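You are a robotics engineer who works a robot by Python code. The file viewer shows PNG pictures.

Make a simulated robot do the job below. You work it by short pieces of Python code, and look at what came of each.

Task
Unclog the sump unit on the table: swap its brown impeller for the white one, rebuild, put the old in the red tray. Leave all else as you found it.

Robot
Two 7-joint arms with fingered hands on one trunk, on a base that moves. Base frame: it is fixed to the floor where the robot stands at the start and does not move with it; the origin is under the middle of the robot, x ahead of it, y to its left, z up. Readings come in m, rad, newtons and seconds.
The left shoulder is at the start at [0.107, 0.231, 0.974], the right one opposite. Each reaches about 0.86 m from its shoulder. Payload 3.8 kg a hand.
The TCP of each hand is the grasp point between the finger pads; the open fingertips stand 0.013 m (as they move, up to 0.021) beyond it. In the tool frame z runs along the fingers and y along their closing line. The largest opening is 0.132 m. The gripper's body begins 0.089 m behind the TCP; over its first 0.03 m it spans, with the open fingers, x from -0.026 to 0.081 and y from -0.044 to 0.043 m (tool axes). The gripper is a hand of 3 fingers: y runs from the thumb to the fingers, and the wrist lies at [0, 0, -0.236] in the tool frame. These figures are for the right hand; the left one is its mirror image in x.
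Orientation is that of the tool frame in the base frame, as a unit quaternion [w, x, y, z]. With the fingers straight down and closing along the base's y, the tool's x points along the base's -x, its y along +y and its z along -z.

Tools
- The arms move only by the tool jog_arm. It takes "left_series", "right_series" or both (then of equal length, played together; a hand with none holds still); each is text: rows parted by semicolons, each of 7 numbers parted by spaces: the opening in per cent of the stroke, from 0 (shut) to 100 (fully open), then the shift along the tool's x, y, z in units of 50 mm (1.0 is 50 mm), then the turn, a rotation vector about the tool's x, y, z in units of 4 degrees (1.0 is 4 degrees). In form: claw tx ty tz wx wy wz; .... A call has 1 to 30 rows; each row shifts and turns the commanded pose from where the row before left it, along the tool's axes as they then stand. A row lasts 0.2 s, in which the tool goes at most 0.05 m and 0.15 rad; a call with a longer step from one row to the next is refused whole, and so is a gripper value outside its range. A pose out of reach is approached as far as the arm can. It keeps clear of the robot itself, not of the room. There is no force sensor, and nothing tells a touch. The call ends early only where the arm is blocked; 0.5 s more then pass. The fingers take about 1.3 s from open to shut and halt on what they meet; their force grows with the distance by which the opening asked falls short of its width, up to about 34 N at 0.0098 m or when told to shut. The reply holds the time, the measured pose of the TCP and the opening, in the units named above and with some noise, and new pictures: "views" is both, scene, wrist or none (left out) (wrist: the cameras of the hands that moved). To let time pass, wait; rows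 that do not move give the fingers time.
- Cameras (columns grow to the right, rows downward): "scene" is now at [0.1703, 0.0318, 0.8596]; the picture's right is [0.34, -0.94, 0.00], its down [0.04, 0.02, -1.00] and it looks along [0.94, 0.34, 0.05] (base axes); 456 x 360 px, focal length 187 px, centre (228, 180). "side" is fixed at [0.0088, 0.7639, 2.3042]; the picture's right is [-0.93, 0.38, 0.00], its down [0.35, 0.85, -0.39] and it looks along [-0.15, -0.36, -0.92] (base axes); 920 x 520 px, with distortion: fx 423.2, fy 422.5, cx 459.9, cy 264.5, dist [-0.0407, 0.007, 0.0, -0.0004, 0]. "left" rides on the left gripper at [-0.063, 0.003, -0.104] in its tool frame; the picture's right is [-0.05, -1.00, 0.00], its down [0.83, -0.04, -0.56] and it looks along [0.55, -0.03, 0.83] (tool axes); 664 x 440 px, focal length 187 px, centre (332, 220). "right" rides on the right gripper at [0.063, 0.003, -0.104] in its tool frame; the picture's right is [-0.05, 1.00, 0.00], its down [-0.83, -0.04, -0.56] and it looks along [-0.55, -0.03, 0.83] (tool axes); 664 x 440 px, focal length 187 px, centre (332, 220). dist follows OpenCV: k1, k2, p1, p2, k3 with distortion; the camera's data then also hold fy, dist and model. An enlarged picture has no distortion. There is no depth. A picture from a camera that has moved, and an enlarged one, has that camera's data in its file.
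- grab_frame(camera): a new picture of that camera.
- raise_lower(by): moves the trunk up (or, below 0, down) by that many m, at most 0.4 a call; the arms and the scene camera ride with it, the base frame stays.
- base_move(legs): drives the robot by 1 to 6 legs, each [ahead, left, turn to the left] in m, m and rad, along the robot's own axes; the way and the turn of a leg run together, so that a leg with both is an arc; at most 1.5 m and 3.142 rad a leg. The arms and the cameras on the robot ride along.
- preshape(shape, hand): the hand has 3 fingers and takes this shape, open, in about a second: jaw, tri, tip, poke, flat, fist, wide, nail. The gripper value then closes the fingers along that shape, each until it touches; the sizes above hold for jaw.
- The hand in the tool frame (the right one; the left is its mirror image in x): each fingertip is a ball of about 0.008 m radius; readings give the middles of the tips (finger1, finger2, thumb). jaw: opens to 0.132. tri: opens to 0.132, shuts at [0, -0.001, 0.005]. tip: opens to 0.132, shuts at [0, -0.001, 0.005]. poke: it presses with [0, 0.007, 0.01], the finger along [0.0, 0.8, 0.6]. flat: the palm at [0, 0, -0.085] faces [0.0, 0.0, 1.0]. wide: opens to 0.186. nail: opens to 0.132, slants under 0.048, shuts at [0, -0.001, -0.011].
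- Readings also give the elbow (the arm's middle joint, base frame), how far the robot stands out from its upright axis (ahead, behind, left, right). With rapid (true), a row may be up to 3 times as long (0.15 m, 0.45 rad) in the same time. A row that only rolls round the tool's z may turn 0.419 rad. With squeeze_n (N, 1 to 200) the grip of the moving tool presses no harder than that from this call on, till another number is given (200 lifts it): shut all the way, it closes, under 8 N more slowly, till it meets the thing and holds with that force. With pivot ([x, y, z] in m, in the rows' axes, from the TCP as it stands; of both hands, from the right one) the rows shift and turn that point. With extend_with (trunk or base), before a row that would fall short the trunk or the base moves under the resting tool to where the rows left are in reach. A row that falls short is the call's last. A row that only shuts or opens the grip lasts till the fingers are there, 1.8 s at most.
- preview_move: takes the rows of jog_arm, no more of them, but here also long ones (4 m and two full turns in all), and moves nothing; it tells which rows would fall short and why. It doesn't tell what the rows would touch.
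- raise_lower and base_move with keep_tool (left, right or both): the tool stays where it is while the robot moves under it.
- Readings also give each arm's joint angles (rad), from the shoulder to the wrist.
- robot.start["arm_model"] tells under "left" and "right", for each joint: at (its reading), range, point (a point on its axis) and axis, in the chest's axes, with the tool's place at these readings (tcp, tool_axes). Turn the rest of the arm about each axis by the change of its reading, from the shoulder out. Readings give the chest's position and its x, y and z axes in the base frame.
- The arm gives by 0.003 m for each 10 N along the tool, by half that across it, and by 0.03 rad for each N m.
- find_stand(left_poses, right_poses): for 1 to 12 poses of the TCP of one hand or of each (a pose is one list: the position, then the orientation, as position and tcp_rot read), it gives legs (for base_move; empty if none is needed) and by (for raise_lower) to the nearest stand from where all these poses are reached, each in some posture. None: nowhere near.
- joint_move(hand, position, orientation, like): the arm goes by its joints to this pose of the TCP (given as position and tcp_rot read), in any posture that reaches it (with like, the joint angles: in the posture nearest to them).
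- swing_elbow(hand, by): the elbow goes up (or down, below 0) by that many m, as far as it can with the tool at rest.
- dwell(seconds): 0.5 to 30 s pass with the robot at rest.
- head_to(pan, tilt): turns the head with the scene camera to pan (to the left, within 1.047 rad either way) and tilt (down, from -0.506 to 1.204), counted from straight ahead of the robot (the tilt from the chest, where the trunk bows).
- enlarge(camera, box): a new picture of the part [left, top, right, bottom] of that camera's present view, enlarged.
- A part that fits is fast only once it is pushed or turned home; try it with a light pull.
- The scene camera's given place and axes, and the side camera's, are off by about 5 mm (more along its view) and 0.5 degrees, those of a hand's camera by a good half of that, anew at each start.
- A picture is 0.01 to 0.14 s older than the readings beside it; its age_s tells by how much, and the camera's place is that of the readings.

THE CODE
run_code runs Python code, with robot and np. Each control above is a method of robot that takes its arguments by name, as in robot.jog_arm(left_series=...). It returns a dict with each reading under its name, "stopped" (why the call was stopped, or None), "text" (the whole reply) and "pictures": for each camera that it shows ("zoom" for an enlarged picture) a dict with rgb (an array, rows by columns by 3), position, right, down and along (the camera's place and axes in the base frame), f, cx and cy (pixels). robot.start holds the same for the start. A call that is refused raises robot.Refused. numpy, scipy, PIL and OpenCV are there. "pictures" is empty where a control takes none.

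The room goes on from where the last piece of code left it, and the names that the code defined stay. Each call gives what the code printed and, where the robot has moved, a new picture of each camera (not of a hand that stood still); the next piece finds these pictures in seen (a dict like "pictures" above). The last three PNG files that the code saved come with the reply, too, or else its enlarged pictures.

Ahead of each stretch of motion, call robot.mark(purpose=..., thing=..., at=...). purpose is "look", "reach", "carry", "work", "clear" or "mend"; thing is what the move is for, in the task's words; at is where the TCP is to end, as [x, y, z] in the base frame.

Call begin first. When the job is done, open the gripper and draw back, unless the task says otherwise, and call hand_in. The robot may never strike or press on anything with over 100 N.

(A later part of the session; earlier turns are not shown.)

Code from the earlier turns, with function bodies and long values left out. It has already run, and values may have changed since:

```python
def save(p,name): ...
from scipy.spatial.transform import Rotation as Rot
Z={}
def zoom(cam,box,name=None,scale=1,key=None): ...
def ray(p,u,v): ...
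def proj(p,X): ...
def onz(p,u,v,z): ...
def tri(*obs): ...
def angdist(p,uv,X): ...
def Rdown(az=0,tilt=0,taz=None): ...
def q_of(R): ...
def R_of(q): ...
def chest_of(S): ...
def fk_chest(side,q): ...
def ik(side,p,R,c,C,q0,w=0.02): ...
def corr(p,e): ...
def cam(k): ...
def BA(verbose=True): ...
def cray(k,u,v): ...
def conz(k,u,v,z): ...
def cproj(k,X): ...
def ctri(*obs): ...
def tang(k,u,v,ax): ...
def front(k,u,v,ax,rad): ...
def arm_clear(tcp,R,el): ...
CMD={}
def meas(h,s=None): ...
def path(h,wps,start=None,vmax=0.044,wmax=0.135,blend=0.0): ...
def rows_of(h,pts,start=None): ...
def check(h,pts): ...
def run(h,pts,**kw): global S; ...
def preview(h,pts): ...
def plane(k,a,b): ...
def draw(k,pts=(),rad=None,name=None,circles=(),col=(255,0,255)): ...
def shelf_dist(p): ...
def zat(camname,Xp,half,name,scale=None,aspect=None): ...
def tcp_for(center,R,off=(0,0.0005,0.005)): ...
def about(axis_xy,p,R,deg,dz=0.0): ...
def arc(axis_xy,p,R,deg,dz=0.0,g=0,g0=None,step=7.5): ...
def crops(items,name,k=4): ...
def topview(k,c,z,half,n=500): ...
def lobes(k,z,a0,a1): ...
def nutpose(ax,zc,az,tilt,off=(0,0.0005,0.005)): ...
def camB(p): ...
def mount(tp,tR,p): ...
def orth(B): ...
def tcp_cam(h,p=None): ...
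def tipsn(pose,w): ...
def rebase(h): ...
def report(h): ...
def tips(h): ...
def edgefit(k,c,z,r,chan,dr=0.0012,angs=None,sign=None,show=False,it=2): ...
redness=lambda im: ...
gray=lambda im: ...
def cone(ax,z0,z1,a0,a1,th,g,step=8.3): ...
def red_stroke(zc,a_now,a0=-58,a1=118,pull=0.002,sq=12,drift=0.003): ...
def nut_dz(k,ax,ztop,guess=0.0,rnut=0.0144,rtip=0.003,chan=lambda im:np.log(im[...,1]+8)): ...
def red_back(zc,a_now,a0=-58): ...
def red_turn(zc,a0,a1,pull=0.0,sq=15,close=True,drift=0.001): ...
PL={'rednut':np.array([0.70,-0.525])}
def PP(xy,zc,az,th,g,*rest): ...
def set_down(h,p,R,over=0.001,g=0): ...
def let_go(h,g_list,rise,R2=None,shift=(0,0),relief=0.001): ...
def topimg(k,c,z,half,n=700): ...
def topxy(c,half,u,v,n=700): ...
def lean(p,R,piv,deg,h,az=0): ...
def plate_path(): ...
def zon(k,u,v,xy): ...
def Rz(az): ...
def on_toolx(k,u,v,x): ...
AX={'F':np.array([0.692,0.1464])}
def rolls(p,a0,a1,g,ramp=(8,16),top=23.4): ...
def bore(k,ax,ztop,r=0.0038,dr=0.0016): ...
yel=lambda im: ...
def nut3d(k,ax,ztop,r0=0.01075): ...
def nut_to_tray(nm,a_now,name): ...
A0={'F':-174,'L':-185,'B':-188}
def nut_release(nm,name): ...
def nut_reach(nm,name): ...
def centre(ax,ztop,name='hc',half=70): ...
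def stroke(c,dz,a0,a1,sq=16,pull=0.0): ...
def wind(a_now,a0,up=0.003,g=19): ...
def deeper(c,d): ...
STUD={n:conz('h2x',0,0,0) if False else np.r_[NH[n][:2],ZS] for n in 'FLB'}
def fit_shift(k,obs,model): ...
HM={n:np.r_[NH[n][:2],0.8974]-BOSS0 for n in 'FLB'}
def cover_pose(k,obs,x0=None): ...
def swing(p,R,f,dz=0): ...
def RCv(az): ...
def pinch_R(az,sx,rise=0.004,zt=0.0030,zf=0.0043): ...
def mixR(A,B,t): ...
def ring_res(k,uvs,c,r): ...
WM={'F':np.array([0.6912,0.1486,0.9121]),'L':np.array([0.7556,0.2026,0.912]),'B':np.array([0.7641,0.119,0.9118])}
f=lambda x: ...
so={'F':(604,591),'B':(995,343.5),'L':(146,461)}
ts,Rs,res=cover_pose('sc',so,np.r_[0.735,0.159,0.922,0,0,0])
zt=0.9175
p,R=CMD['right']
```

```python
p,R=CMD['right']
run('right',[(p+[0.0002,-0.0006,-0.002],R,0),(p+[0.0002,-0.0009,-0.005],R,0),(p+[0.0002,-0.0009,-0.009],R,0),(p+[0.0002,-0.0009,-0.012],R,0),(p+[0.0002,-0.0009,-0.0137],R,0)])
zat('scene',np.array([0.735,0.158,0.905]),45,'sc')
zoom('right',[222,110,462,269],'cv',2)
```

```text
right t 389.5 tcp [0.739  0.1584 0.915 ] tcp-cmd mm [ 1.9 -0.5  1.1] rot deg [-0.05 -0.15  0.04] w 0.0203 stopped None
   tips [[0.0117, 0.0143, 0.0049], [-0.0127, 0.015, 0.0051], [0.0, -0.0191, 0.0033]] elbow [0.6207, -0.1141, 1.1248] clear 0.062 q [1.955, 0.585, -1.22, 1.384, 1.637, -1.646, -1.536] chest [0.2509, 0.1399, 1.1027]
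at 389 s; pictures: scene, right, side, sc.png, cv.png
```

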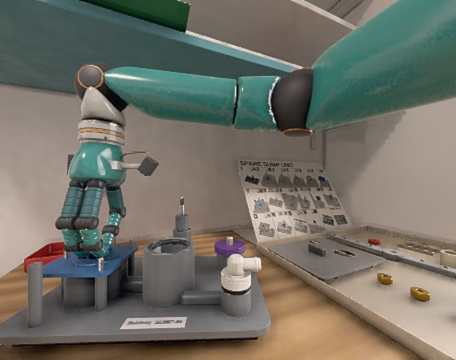

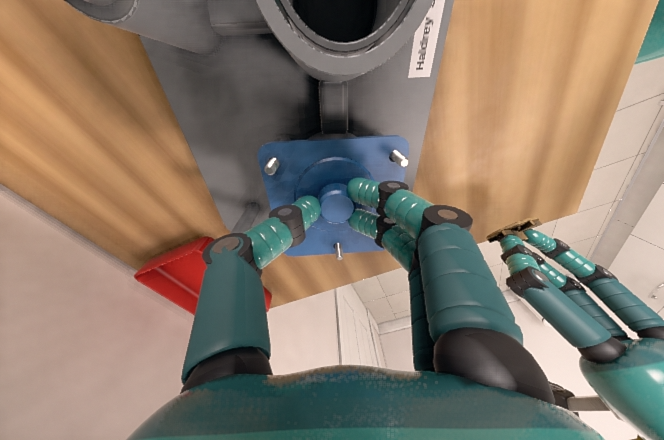

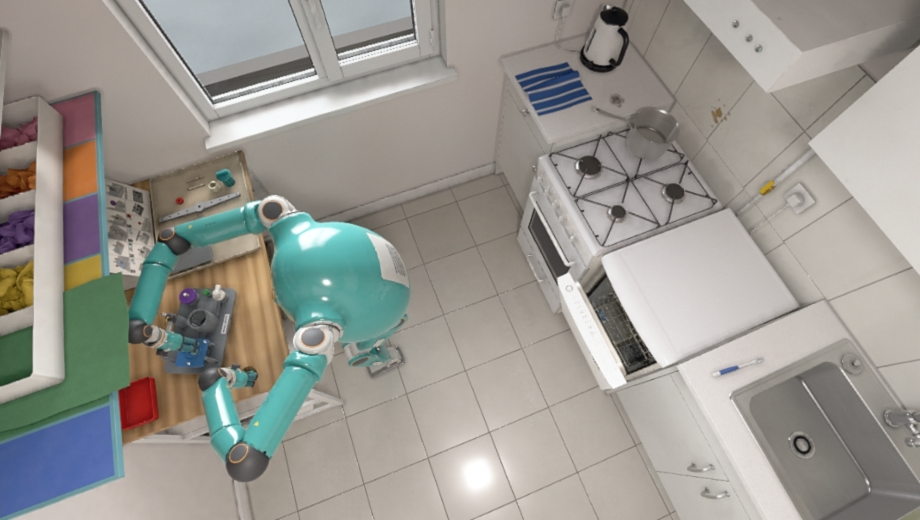

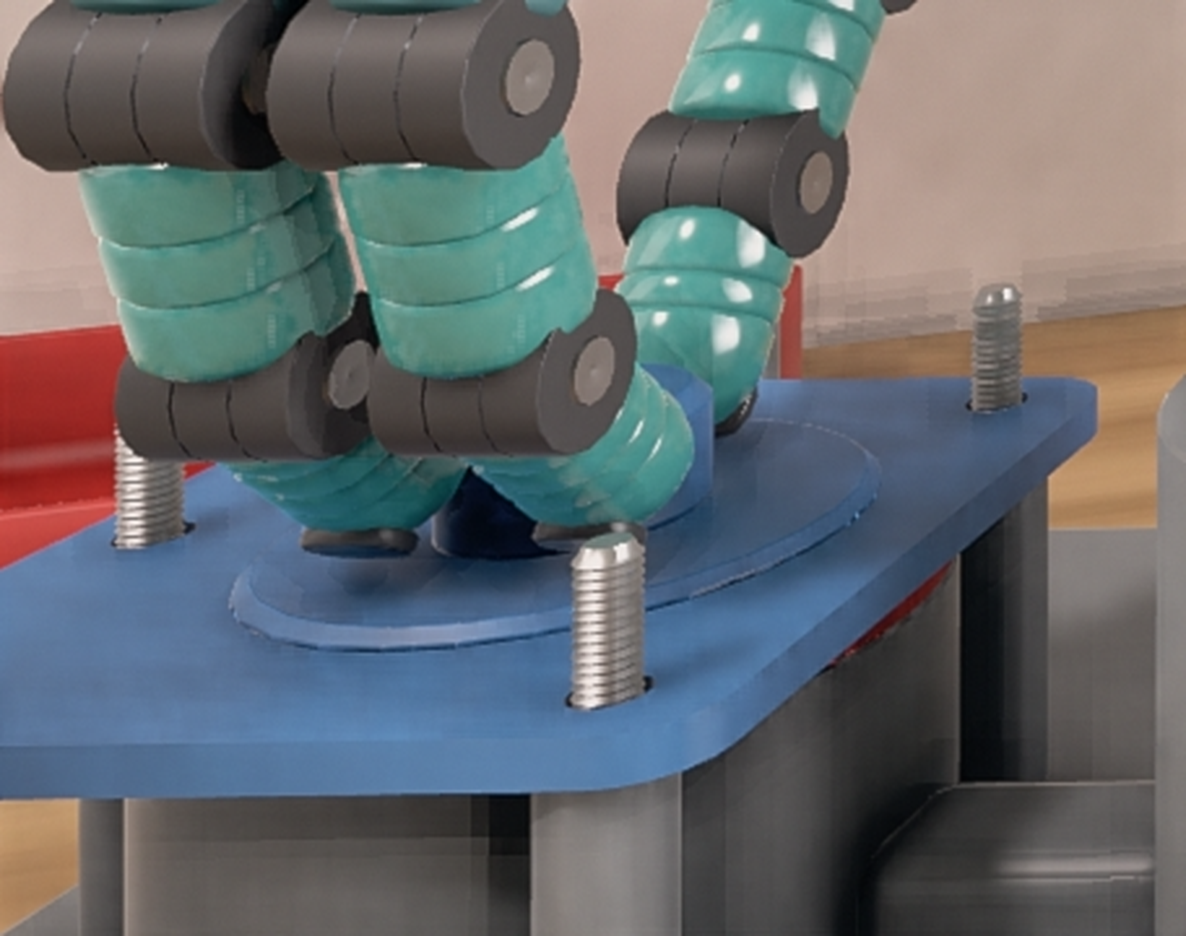

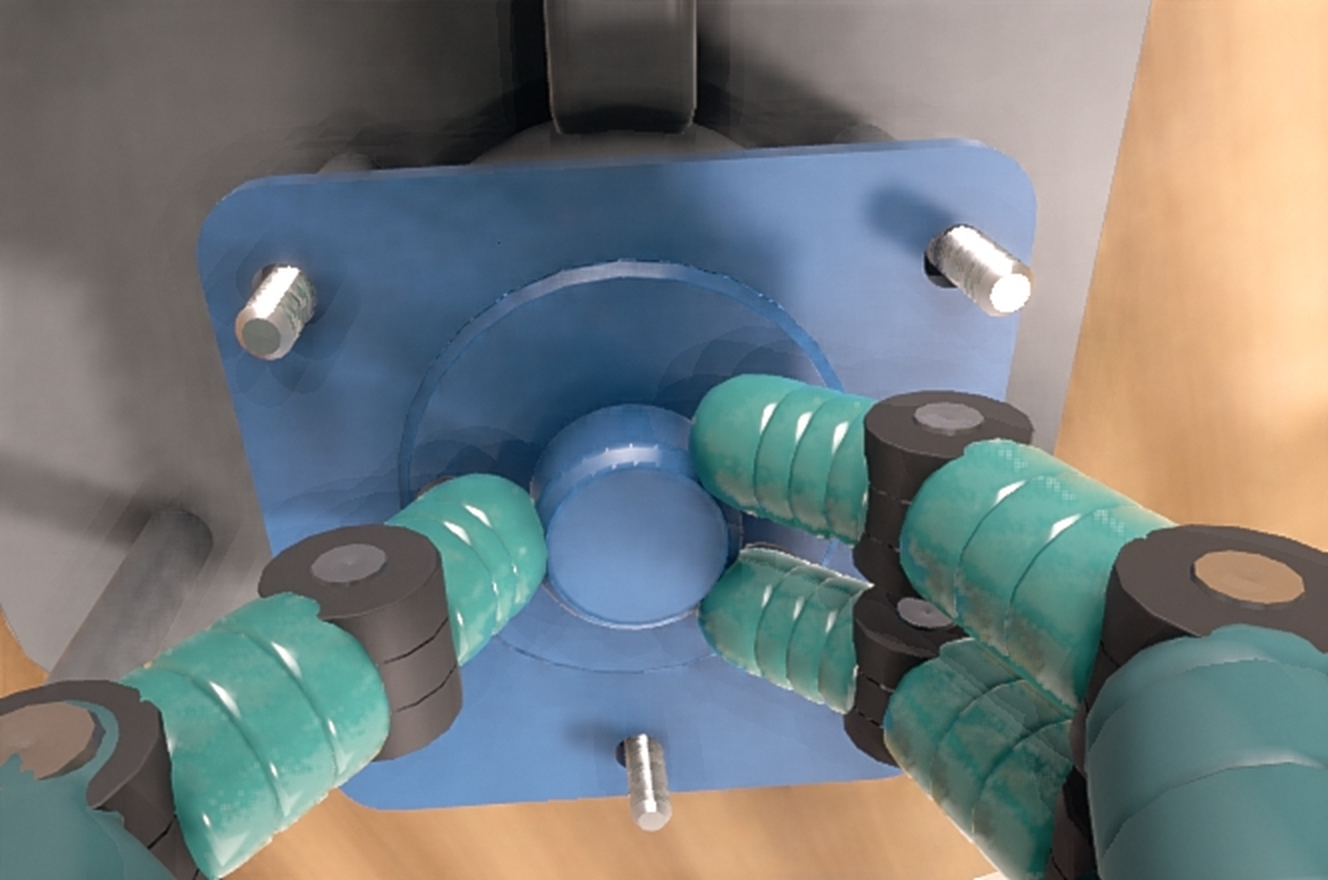

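```python
print(zon('sc',610,694,WM['F'][:2]),zon('sc',609,539,WM['F'][:2]),zon('sc',997,402,WM['B'][:2]),zon('sc',998,287,WM['B'][:2]),zon('sc',152,536,WM['L'][:2]))
assert abs(zon('sc',610,694,WM['F'][:2])[2]-zon('sc',609,539,WM['F'][:2])[2]+0.0148)<0.0008
p,R=CMD['right']
robot.mark(purpose="clear",thing="blue pump cover",at=[0.735,0.155,0.945])
let_go('right',[16,24],0.03,shift=(-0.002,-0.002))
rebase('right')
def to_tray_nut(nm,name,az):
    t=PL['n'+nm]; p,R=CMD['right']
    robot.mark(purpose="reach",thing=name,at=[float(t[0]),float(t[1]),0.839])
    W=[((0.70,0.11,0.962),Rz(az*0.85),22),((0.655,0.0,0.966),Rz(az*0.6),22),((t[0]+0.015,-0.19,0.935),Rz(az*0.22),22),((t[0],t[1]+0.008,0.878),Rz(az*0.03),22),((t[0],t[1],0.856),Rz(0),22,0.022)]
    pts=path('right',W); assert check('right',pts)>0.01
    run('right',pts); rebase('right')
    zat('right',np.r_[t[:2],0.8375],70,'hc')
to_tray_nut('F','first brass nut',68.4)
zat('scene',np.array([0.735,0.158,0.905]),45,'sc')
```

```text
[0.6912 0.1484 0.8974] [0.6912 0.1485 0.9124] [0.7641 0.1192 0.8973] [0.7641 0.1191 0.9121] [0.7556 0.2026 0.8974]
right t 391.4 tcp [0.7372 0.1556 0.944 ] tcp-cmd mm [ 2.2 -1.3  0. ] rot deg [-0.11 -0.1   0.  ] w 0.0333 stopped None
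   tips [[0.0124, 0.023, 0.0048], [-0.0126, 0.0243, 0.0053], [0.0001, -0.0252, 0.004]] elbow [0.6191, -0.1191, 1.1399] clear 0.033 q [1.991, 0.599, -1.189, 1.386, 1.669, -1.695, -1.531] chest [0.251, 0.1399, 1.1027]
rows 15 shelf clearance 0.026 at row 0 ik err 0.0000 q [ 1.4   1.95 -1.25  2.06  1.74 -1.2  -1.1 ] elbow [ 0.342 -0.404  1.195]
right t 394.8 tcp [ 0.6023 -0.301   0.8552] tcp-cmd mm [-1.2  1.2 -0.8] rot deg [-0.02  0.5   0.16] w 0.0286 stopped None
   tips [[0.0125, 0.0222, 0.0049], [-0.0121, 0.0222, 0.0046], [-0.0003, -0.0231, 0.0041]] elbow [0.3445, -0.4053, 1.1948] clear 0.168 q [1.363, 1.941, -1.218, 2.059, 1.745, -1.206, -1.094] chest [0.2503, 0.1405, 1.1039]
at 395 s; pictures: scene, right, side, hc.png, sc.png
```

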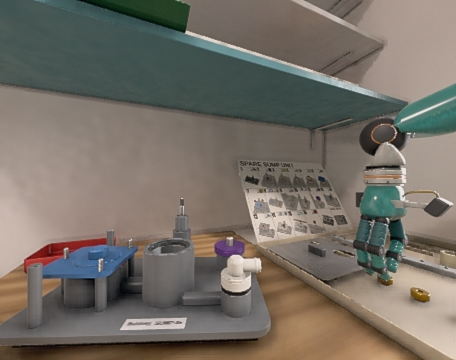

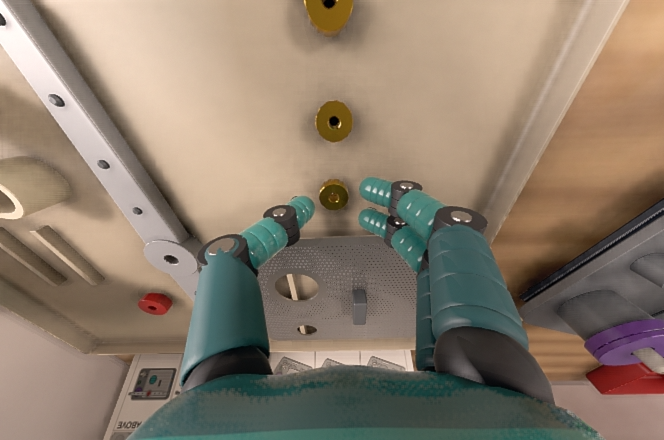

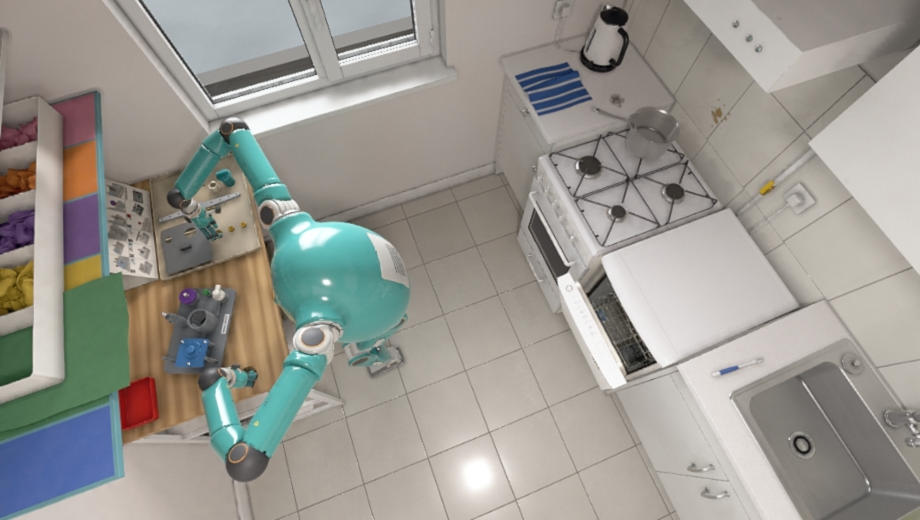

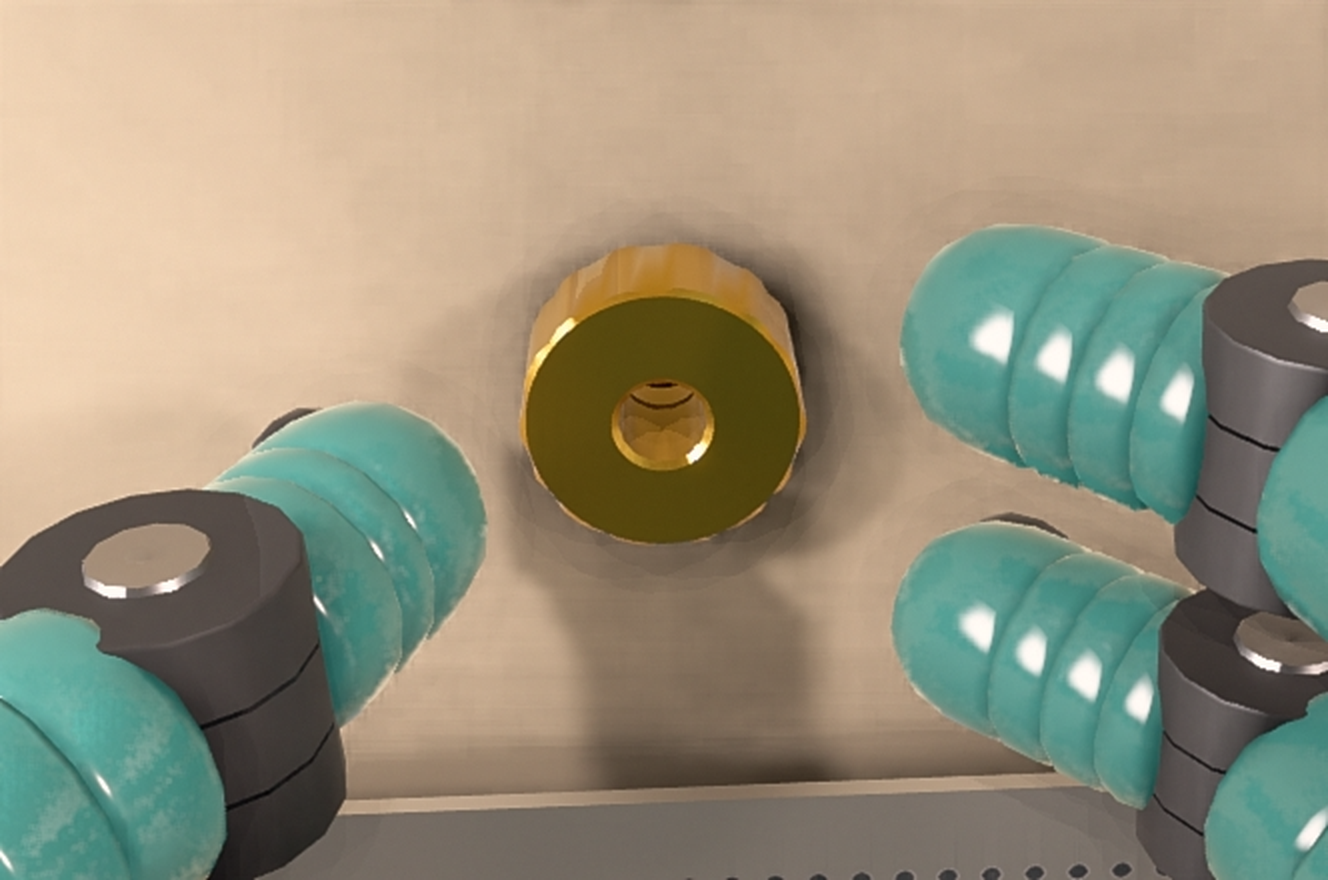

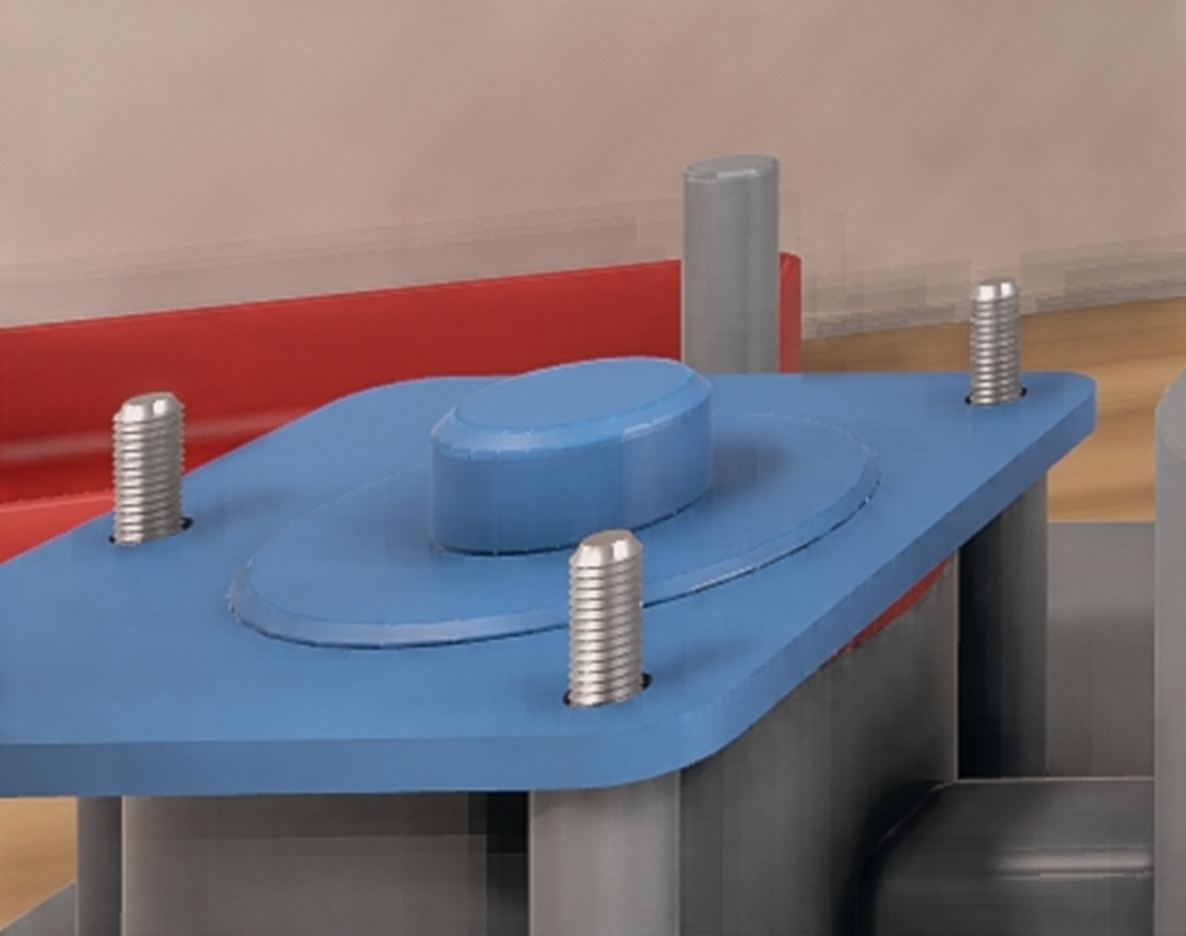

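```python
def traynut(k,uv,z=0.8375,r0=0.0105):
    c0=conz(k,*uv,z)
    c,r,e=edgefit(k,c0[:2],z,r0,lambda im:im.sum(-1),dr=0.0009,it=3,sign=1)
    o=cam(k)['position']; X=o+(np.r_[c,z]-o)*r0/r
    p,R=tcp_cam('right',Z[k]); print('bore',c0,'face',c,'r %.5f e %.3f'%(r,e*1e3),'X',X,'rel',np.round((np.r_[c,z]-p)*1000,1))
    return np.r_[c,z],r
c,r=traynut('hc',(662,425))
```

```text
bore [ 0.6024 -0.3025  0.8375] face [ 0.6024 -0.3025] r 0.01056 e 0.024 X [ 0.6021 -0.3024  0.8382] rel [  0.1  -1.5 -17.7]
at 395 s; pictures: none, as the robot has not moved
```

```python
def grab_nut(c,sq=14):
    CMD['right']=tcp_cam('right',Z['hc']); pg=np.r_[c[:2],0.8392]
    run('right',[(pg+[0,0,0.007],Rz(0),20),(pg+[0,0,0.001],Rz(0),20),(pg,Rz(0),20),(pg,Rz(0),0),(pg,Rz(0),0)],squeeze_n=sq)
    zoom('right',[262,160,402,253],'hn',2)
grab_nut(c)
```

```text
right t 396.9 tcp [ 0.6043 -0.3031  0.8406] tcp-cmd mm [ 1.9 -0.6  1.4] rot deg [ 0.19 -0.14  0.1 ] w 0.0144 stopped None
   tips [[0.0127, 0.0145, 0.0043], [-0.0128, 0.0106, 0.0051], [0.0003, -0.0171, 0.0044]] elbow [0.3466, -0.4035, 1.192] clear 0.179 q [1.335, 1.929, -1.236, 2.054, 1.719, -1.154, -1.093] chest [0.2503, 0.1406, 1.1039]
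at 397 s; pictures: scene, right, side, hn.png
```

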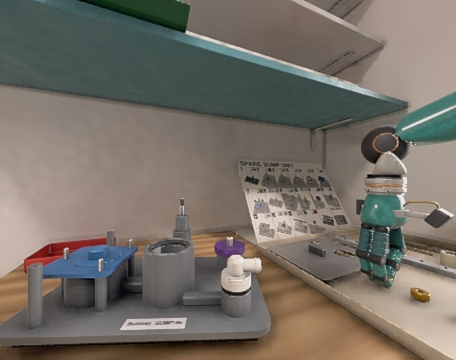

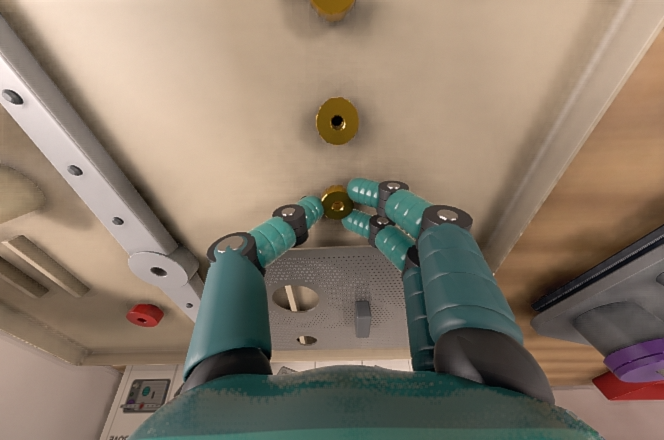

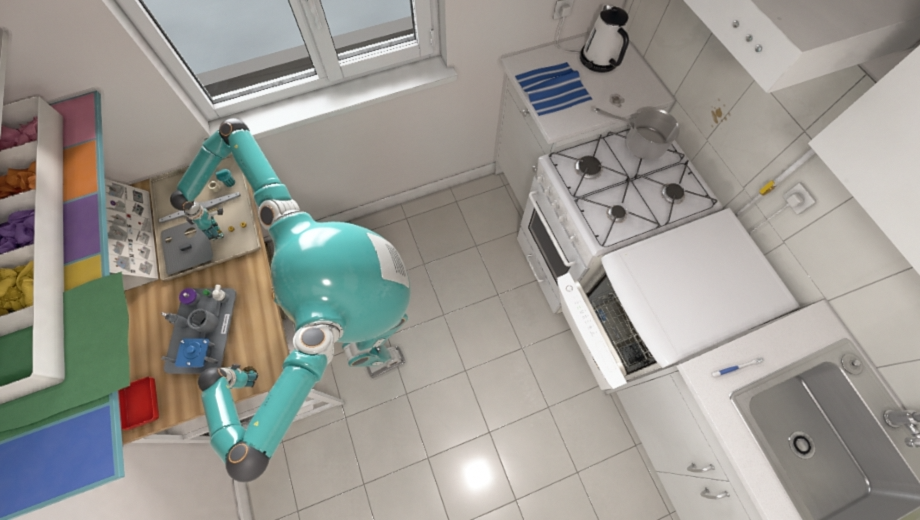

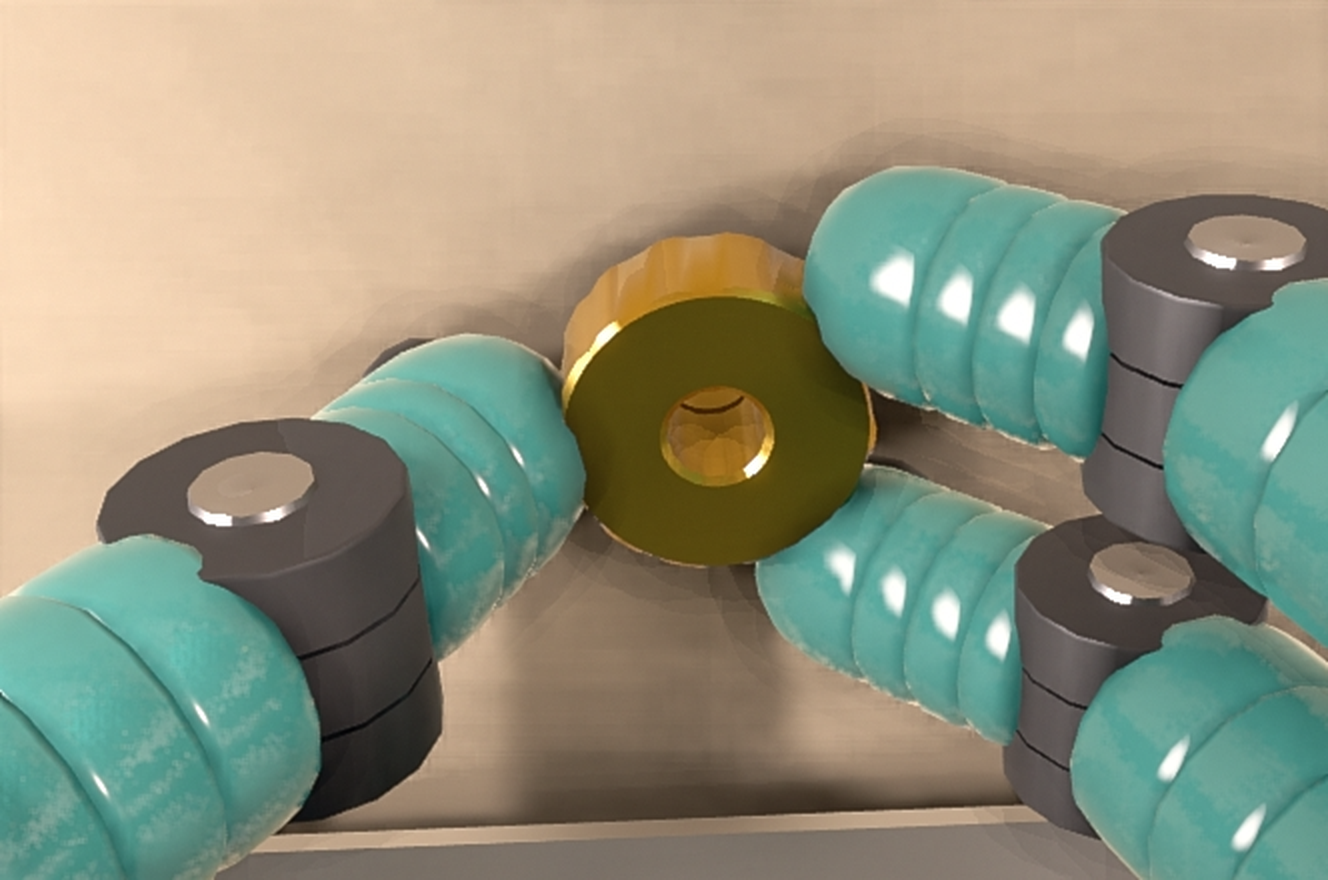

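```python
def held_nut(k,uv=None,zrel=None,r0=0.01056,angs=None):
    "top-face centre of the held nut, tool frame"
    p,R=tcp_cam('right',Z[k]); im=Z[k]['rgb'].astype(float)
    z=p[2]-(0.0025 if zrel is None else zrel)
    c0=conz(k,*uv,z); o=cam(k)['position']; d=c0[:2]-o[:2]; az=np.degrees(np.arctan2(d[1],d[0]))
    an=az+np.r_[np.arange(-25,50,2.5),np.arange(115,200,2.5),np.arange(262,290,2.5)] if angs is None else angs
    c,r,e=edgefit(k,c0[:2],z,r0,lambda im:im.sum(-1),dr=0.0008,it=3,angs=an)
    X=o+(np.r_[c,z]-o)*r0/r
    print('held nut rel(tool) mm',np.round(R.T@(X-p)*1000,2),'bore ray at same z',np.round(R.T@(conz(k,*uv,X[2])-p)*1000,2),'e %.3f'%(e*1e3)); return R.T@(X-p)
rel0=held_nut('hn',(717,436))
robot.mark(purpose="carry",thing="first brass nut",at=[0.6915,0.147,0.915])
p,R=CMD['right']; run('right',path('right',[(p+[0,0,0.004],R,0,0.004),(p+[0,0,0.022],R,0,0.009)]))
old=Z['hn']; zoom('right',[262,160,402,253],'hn',2); rel1=held_nut('hn',(717,436))
```

```text
held nut rel(tool) mm [2.1  0.91 1.28] bore ray at same z [2.2  0.89 1.28] e 0.079
right t 397.9 tcp [ 0.6036 -0.3041  0.8615] tcp-cmd mm [ 1.1 -1.7  0.3] rot deg [ 0.13 -0.25  0.14] w 0.0144 stopped None
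   tips [[0.0118, 0.0134, 0.0054], [-0.0122, 0.0103, 0.0049], [-0.0003, -0.0162, 0.0041]] elbow [0.3382, -0.4044, 1.196] clear 0.164 q [1.36, 1.958, -1.203, 2.059, 1.759, -1.203, -1.112] chest [0.2503, 0.1406, 1.1039]
held nut rel(tool) mm [ 3.6   1.02 -1.31] bore ray at same z [ 3.69  0.87 -1.31] e 0.090
at 398 s; pictures: scene, right, side, hn.png
```

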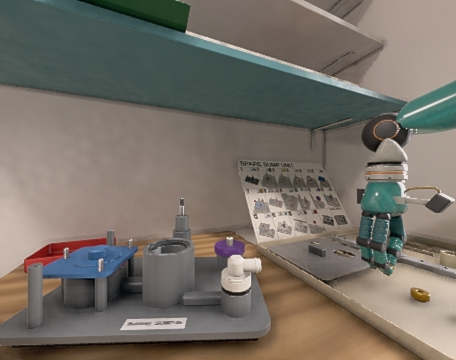

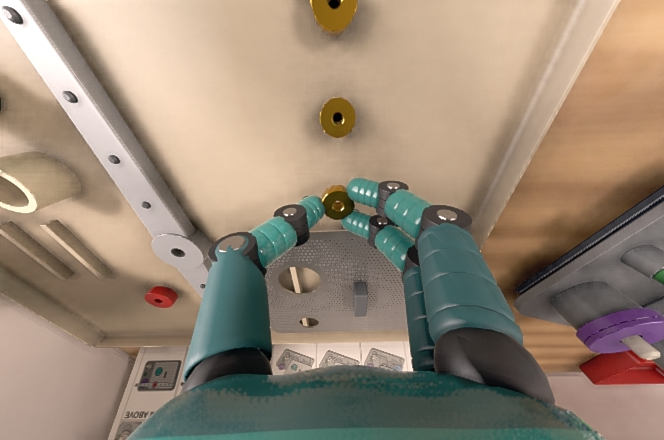

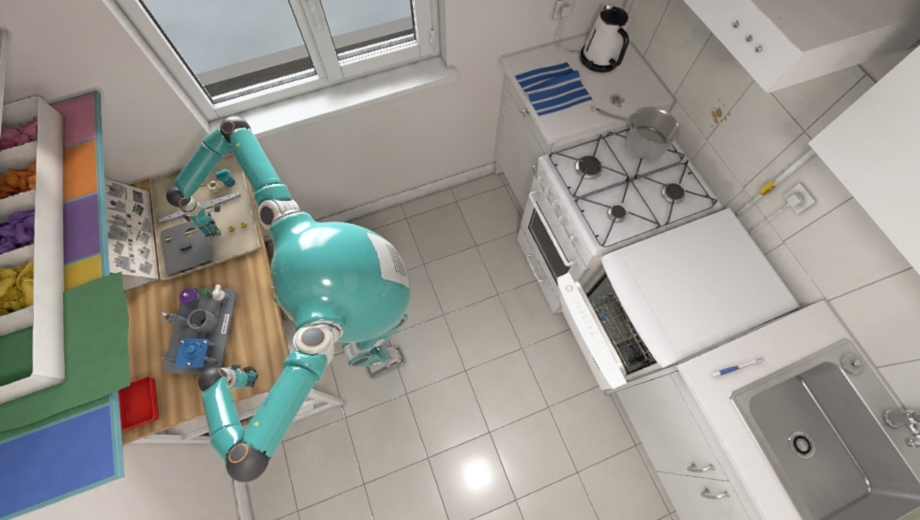

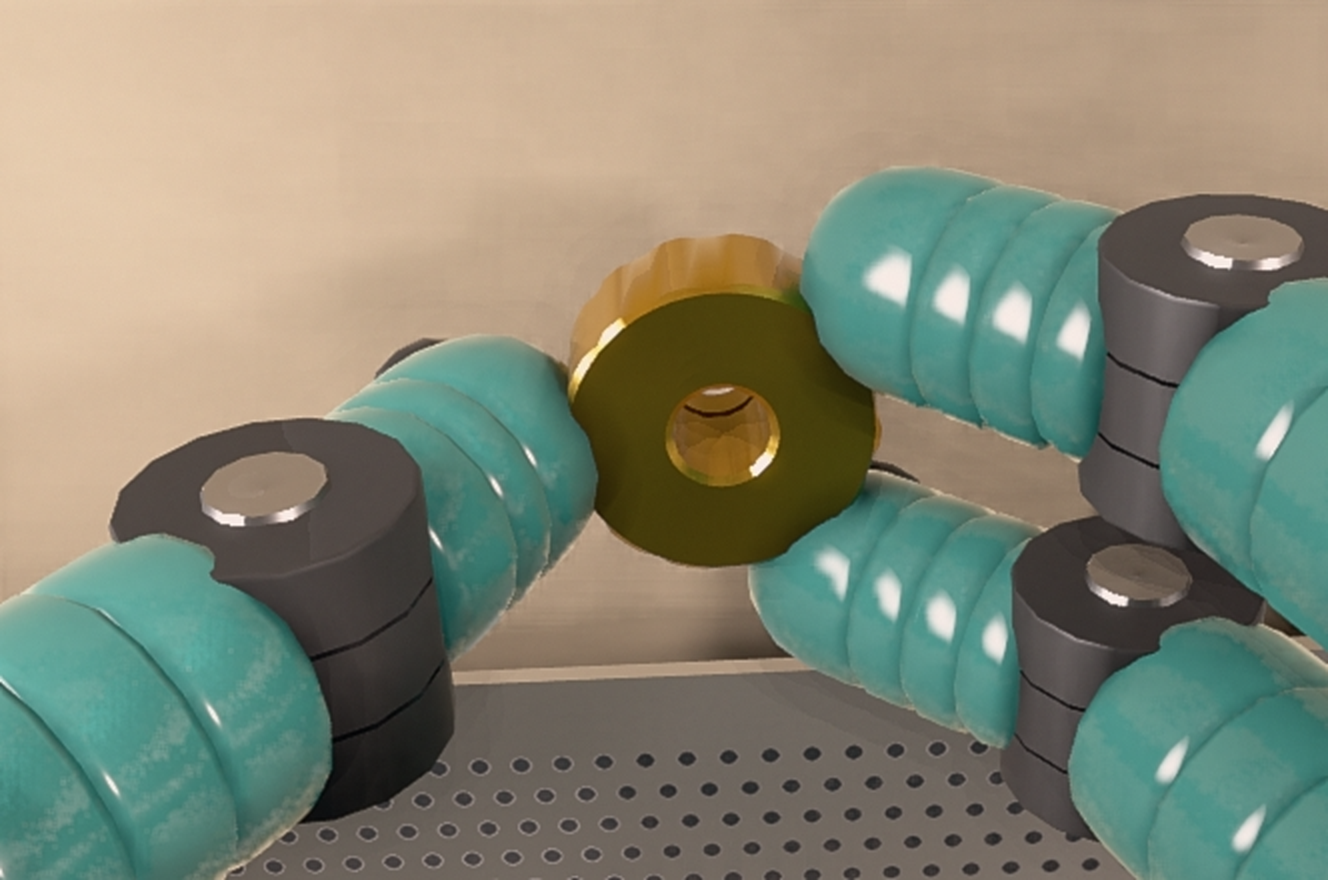

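```python
def nut_over(nm,rel,zup=0.9345):
    a=AX[nm]; a1=A0[nm]+326; p,R=CMD['right']
    q=np.r_[a,0]-Rz(a1)@np.r_[rel[:2],0]
    W=[((p[0]+0.012,-0.21,0.935),Rz(a1*0.2),0),((0.655,-0.02,0.968),Rz(a1*0.55),0),((q[0]-0.018,q[1]-(0.028 if nm!='B' else 0.0),0.957),Rz(a1*0.9),0),((q[0],q[1],zup),Rz(a1),0,0.02)]
    pts=path('right',W); assert check('right',pts)>0.01
    run('right',pts)
    zoom('right',[212,100,452,259],'hw',2); zat('scene',np.r_[a,0.915],28,'sc'); print(tcp_cam('right',Z['hw'])[0])
rel=np.array([0.0017,0.0012,0.0013])
nut_over('F',rel)
```

```text
rows 21 shelf clearance 0.037 at row 12 ik err 0.0000 q [ 1.91  0.64 -1.11  1.64  1.59 -1.74 -2.8 ] elbow [ 0.618 -0.137  1.12 ]
right t 402.5 tcp [0.6919 0.148  0.9351] tcp-cmd mm [ 1.3 -0.7  0.6] rot deg [-0.14 -0.16 -0.24] w 0.0144 stopped None
   tips [[0.0118, 0.0134, 0.0054], [-0.0122, 0.0103, 0.0049], [-0.0003, -0.0162, 0.0041]] elbow [0.6187, -0.1391, 1.1318] clear 0.056 q [1.948, 0.656, -1.168, 1.642, 1.628, -1.696, -2.801] chest [0.2505, 0.1406, 1.1035]
[0.6919 0.148  0.9351]
at 403 s; pictures: scene, right, side, hw.png, sc.png
```

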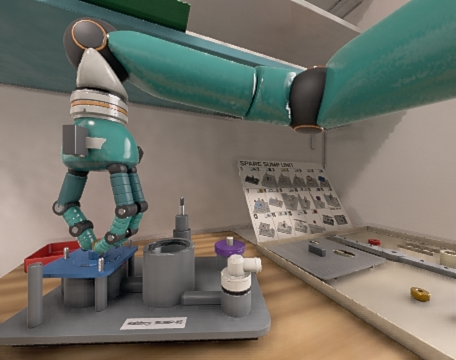

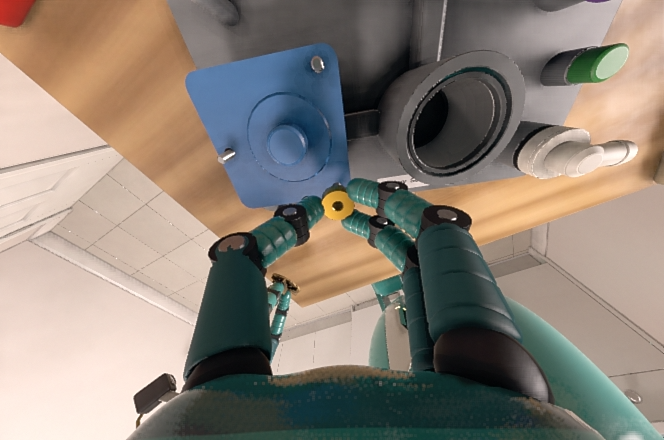

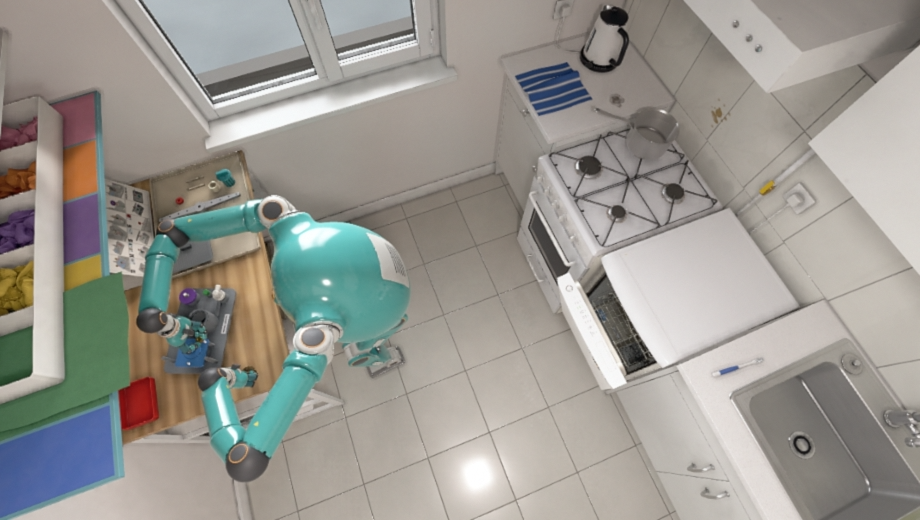

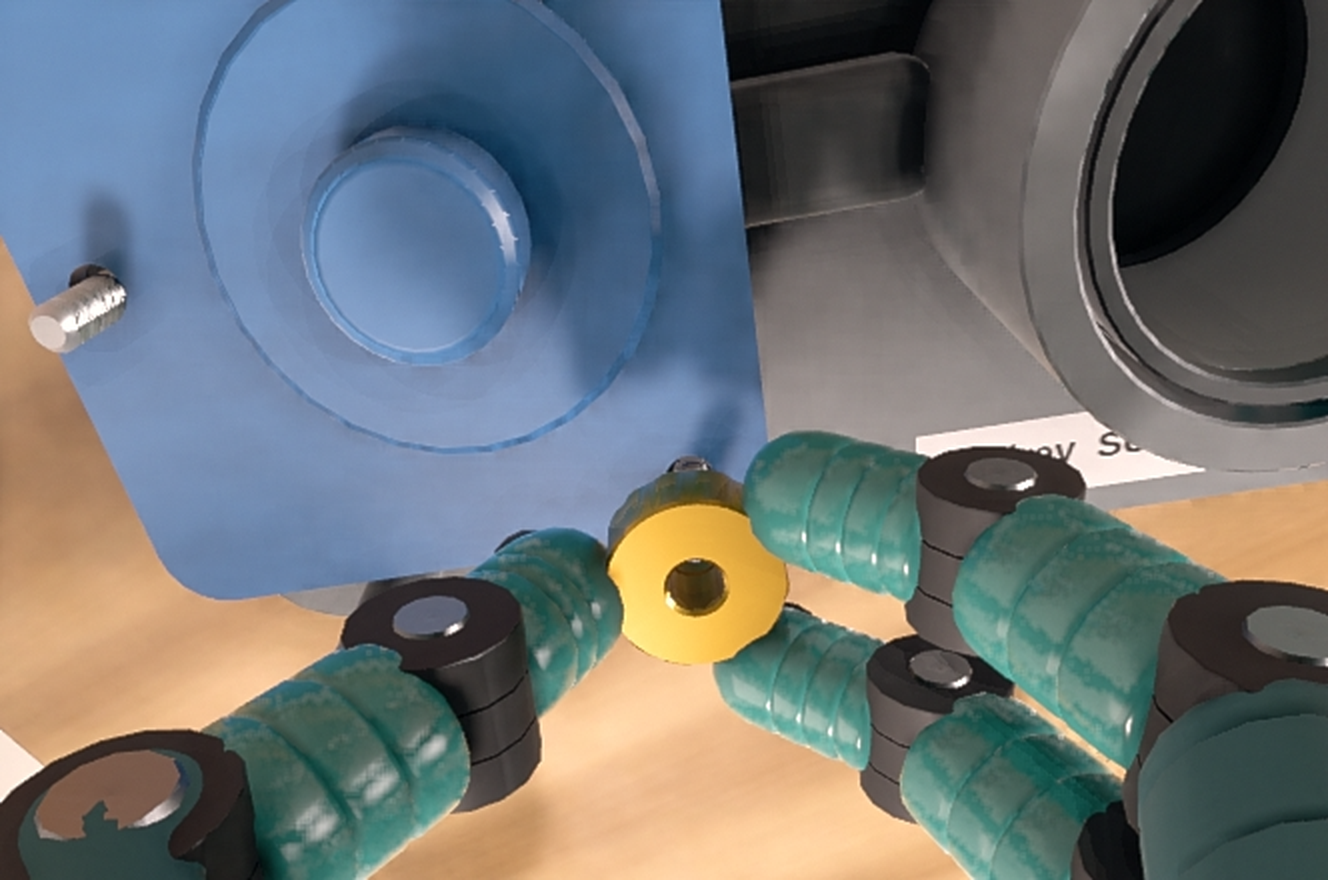

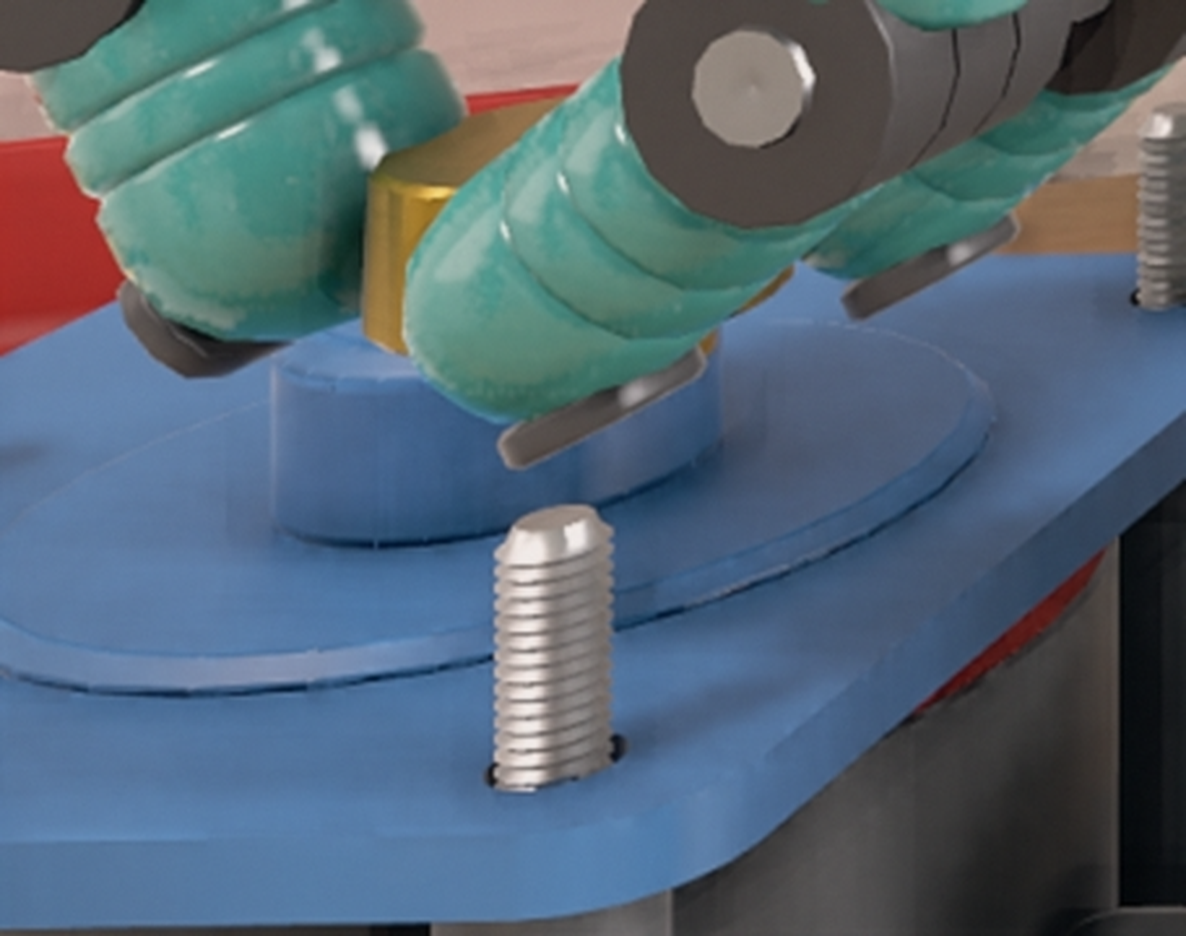

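```python
zoom('right',[202,45,472,224],'hw',2); zoom('right',[302,170,372,216],'hn',2)
for n in 'FLB': print(n,cproj('hw',STUD[n]))
```

```text
F [667.169  725.5752]
L [ 89.4439 549.3694]
B [563.5845  63.7156]
at 403 s; pictures: hw.png, hn.png
```

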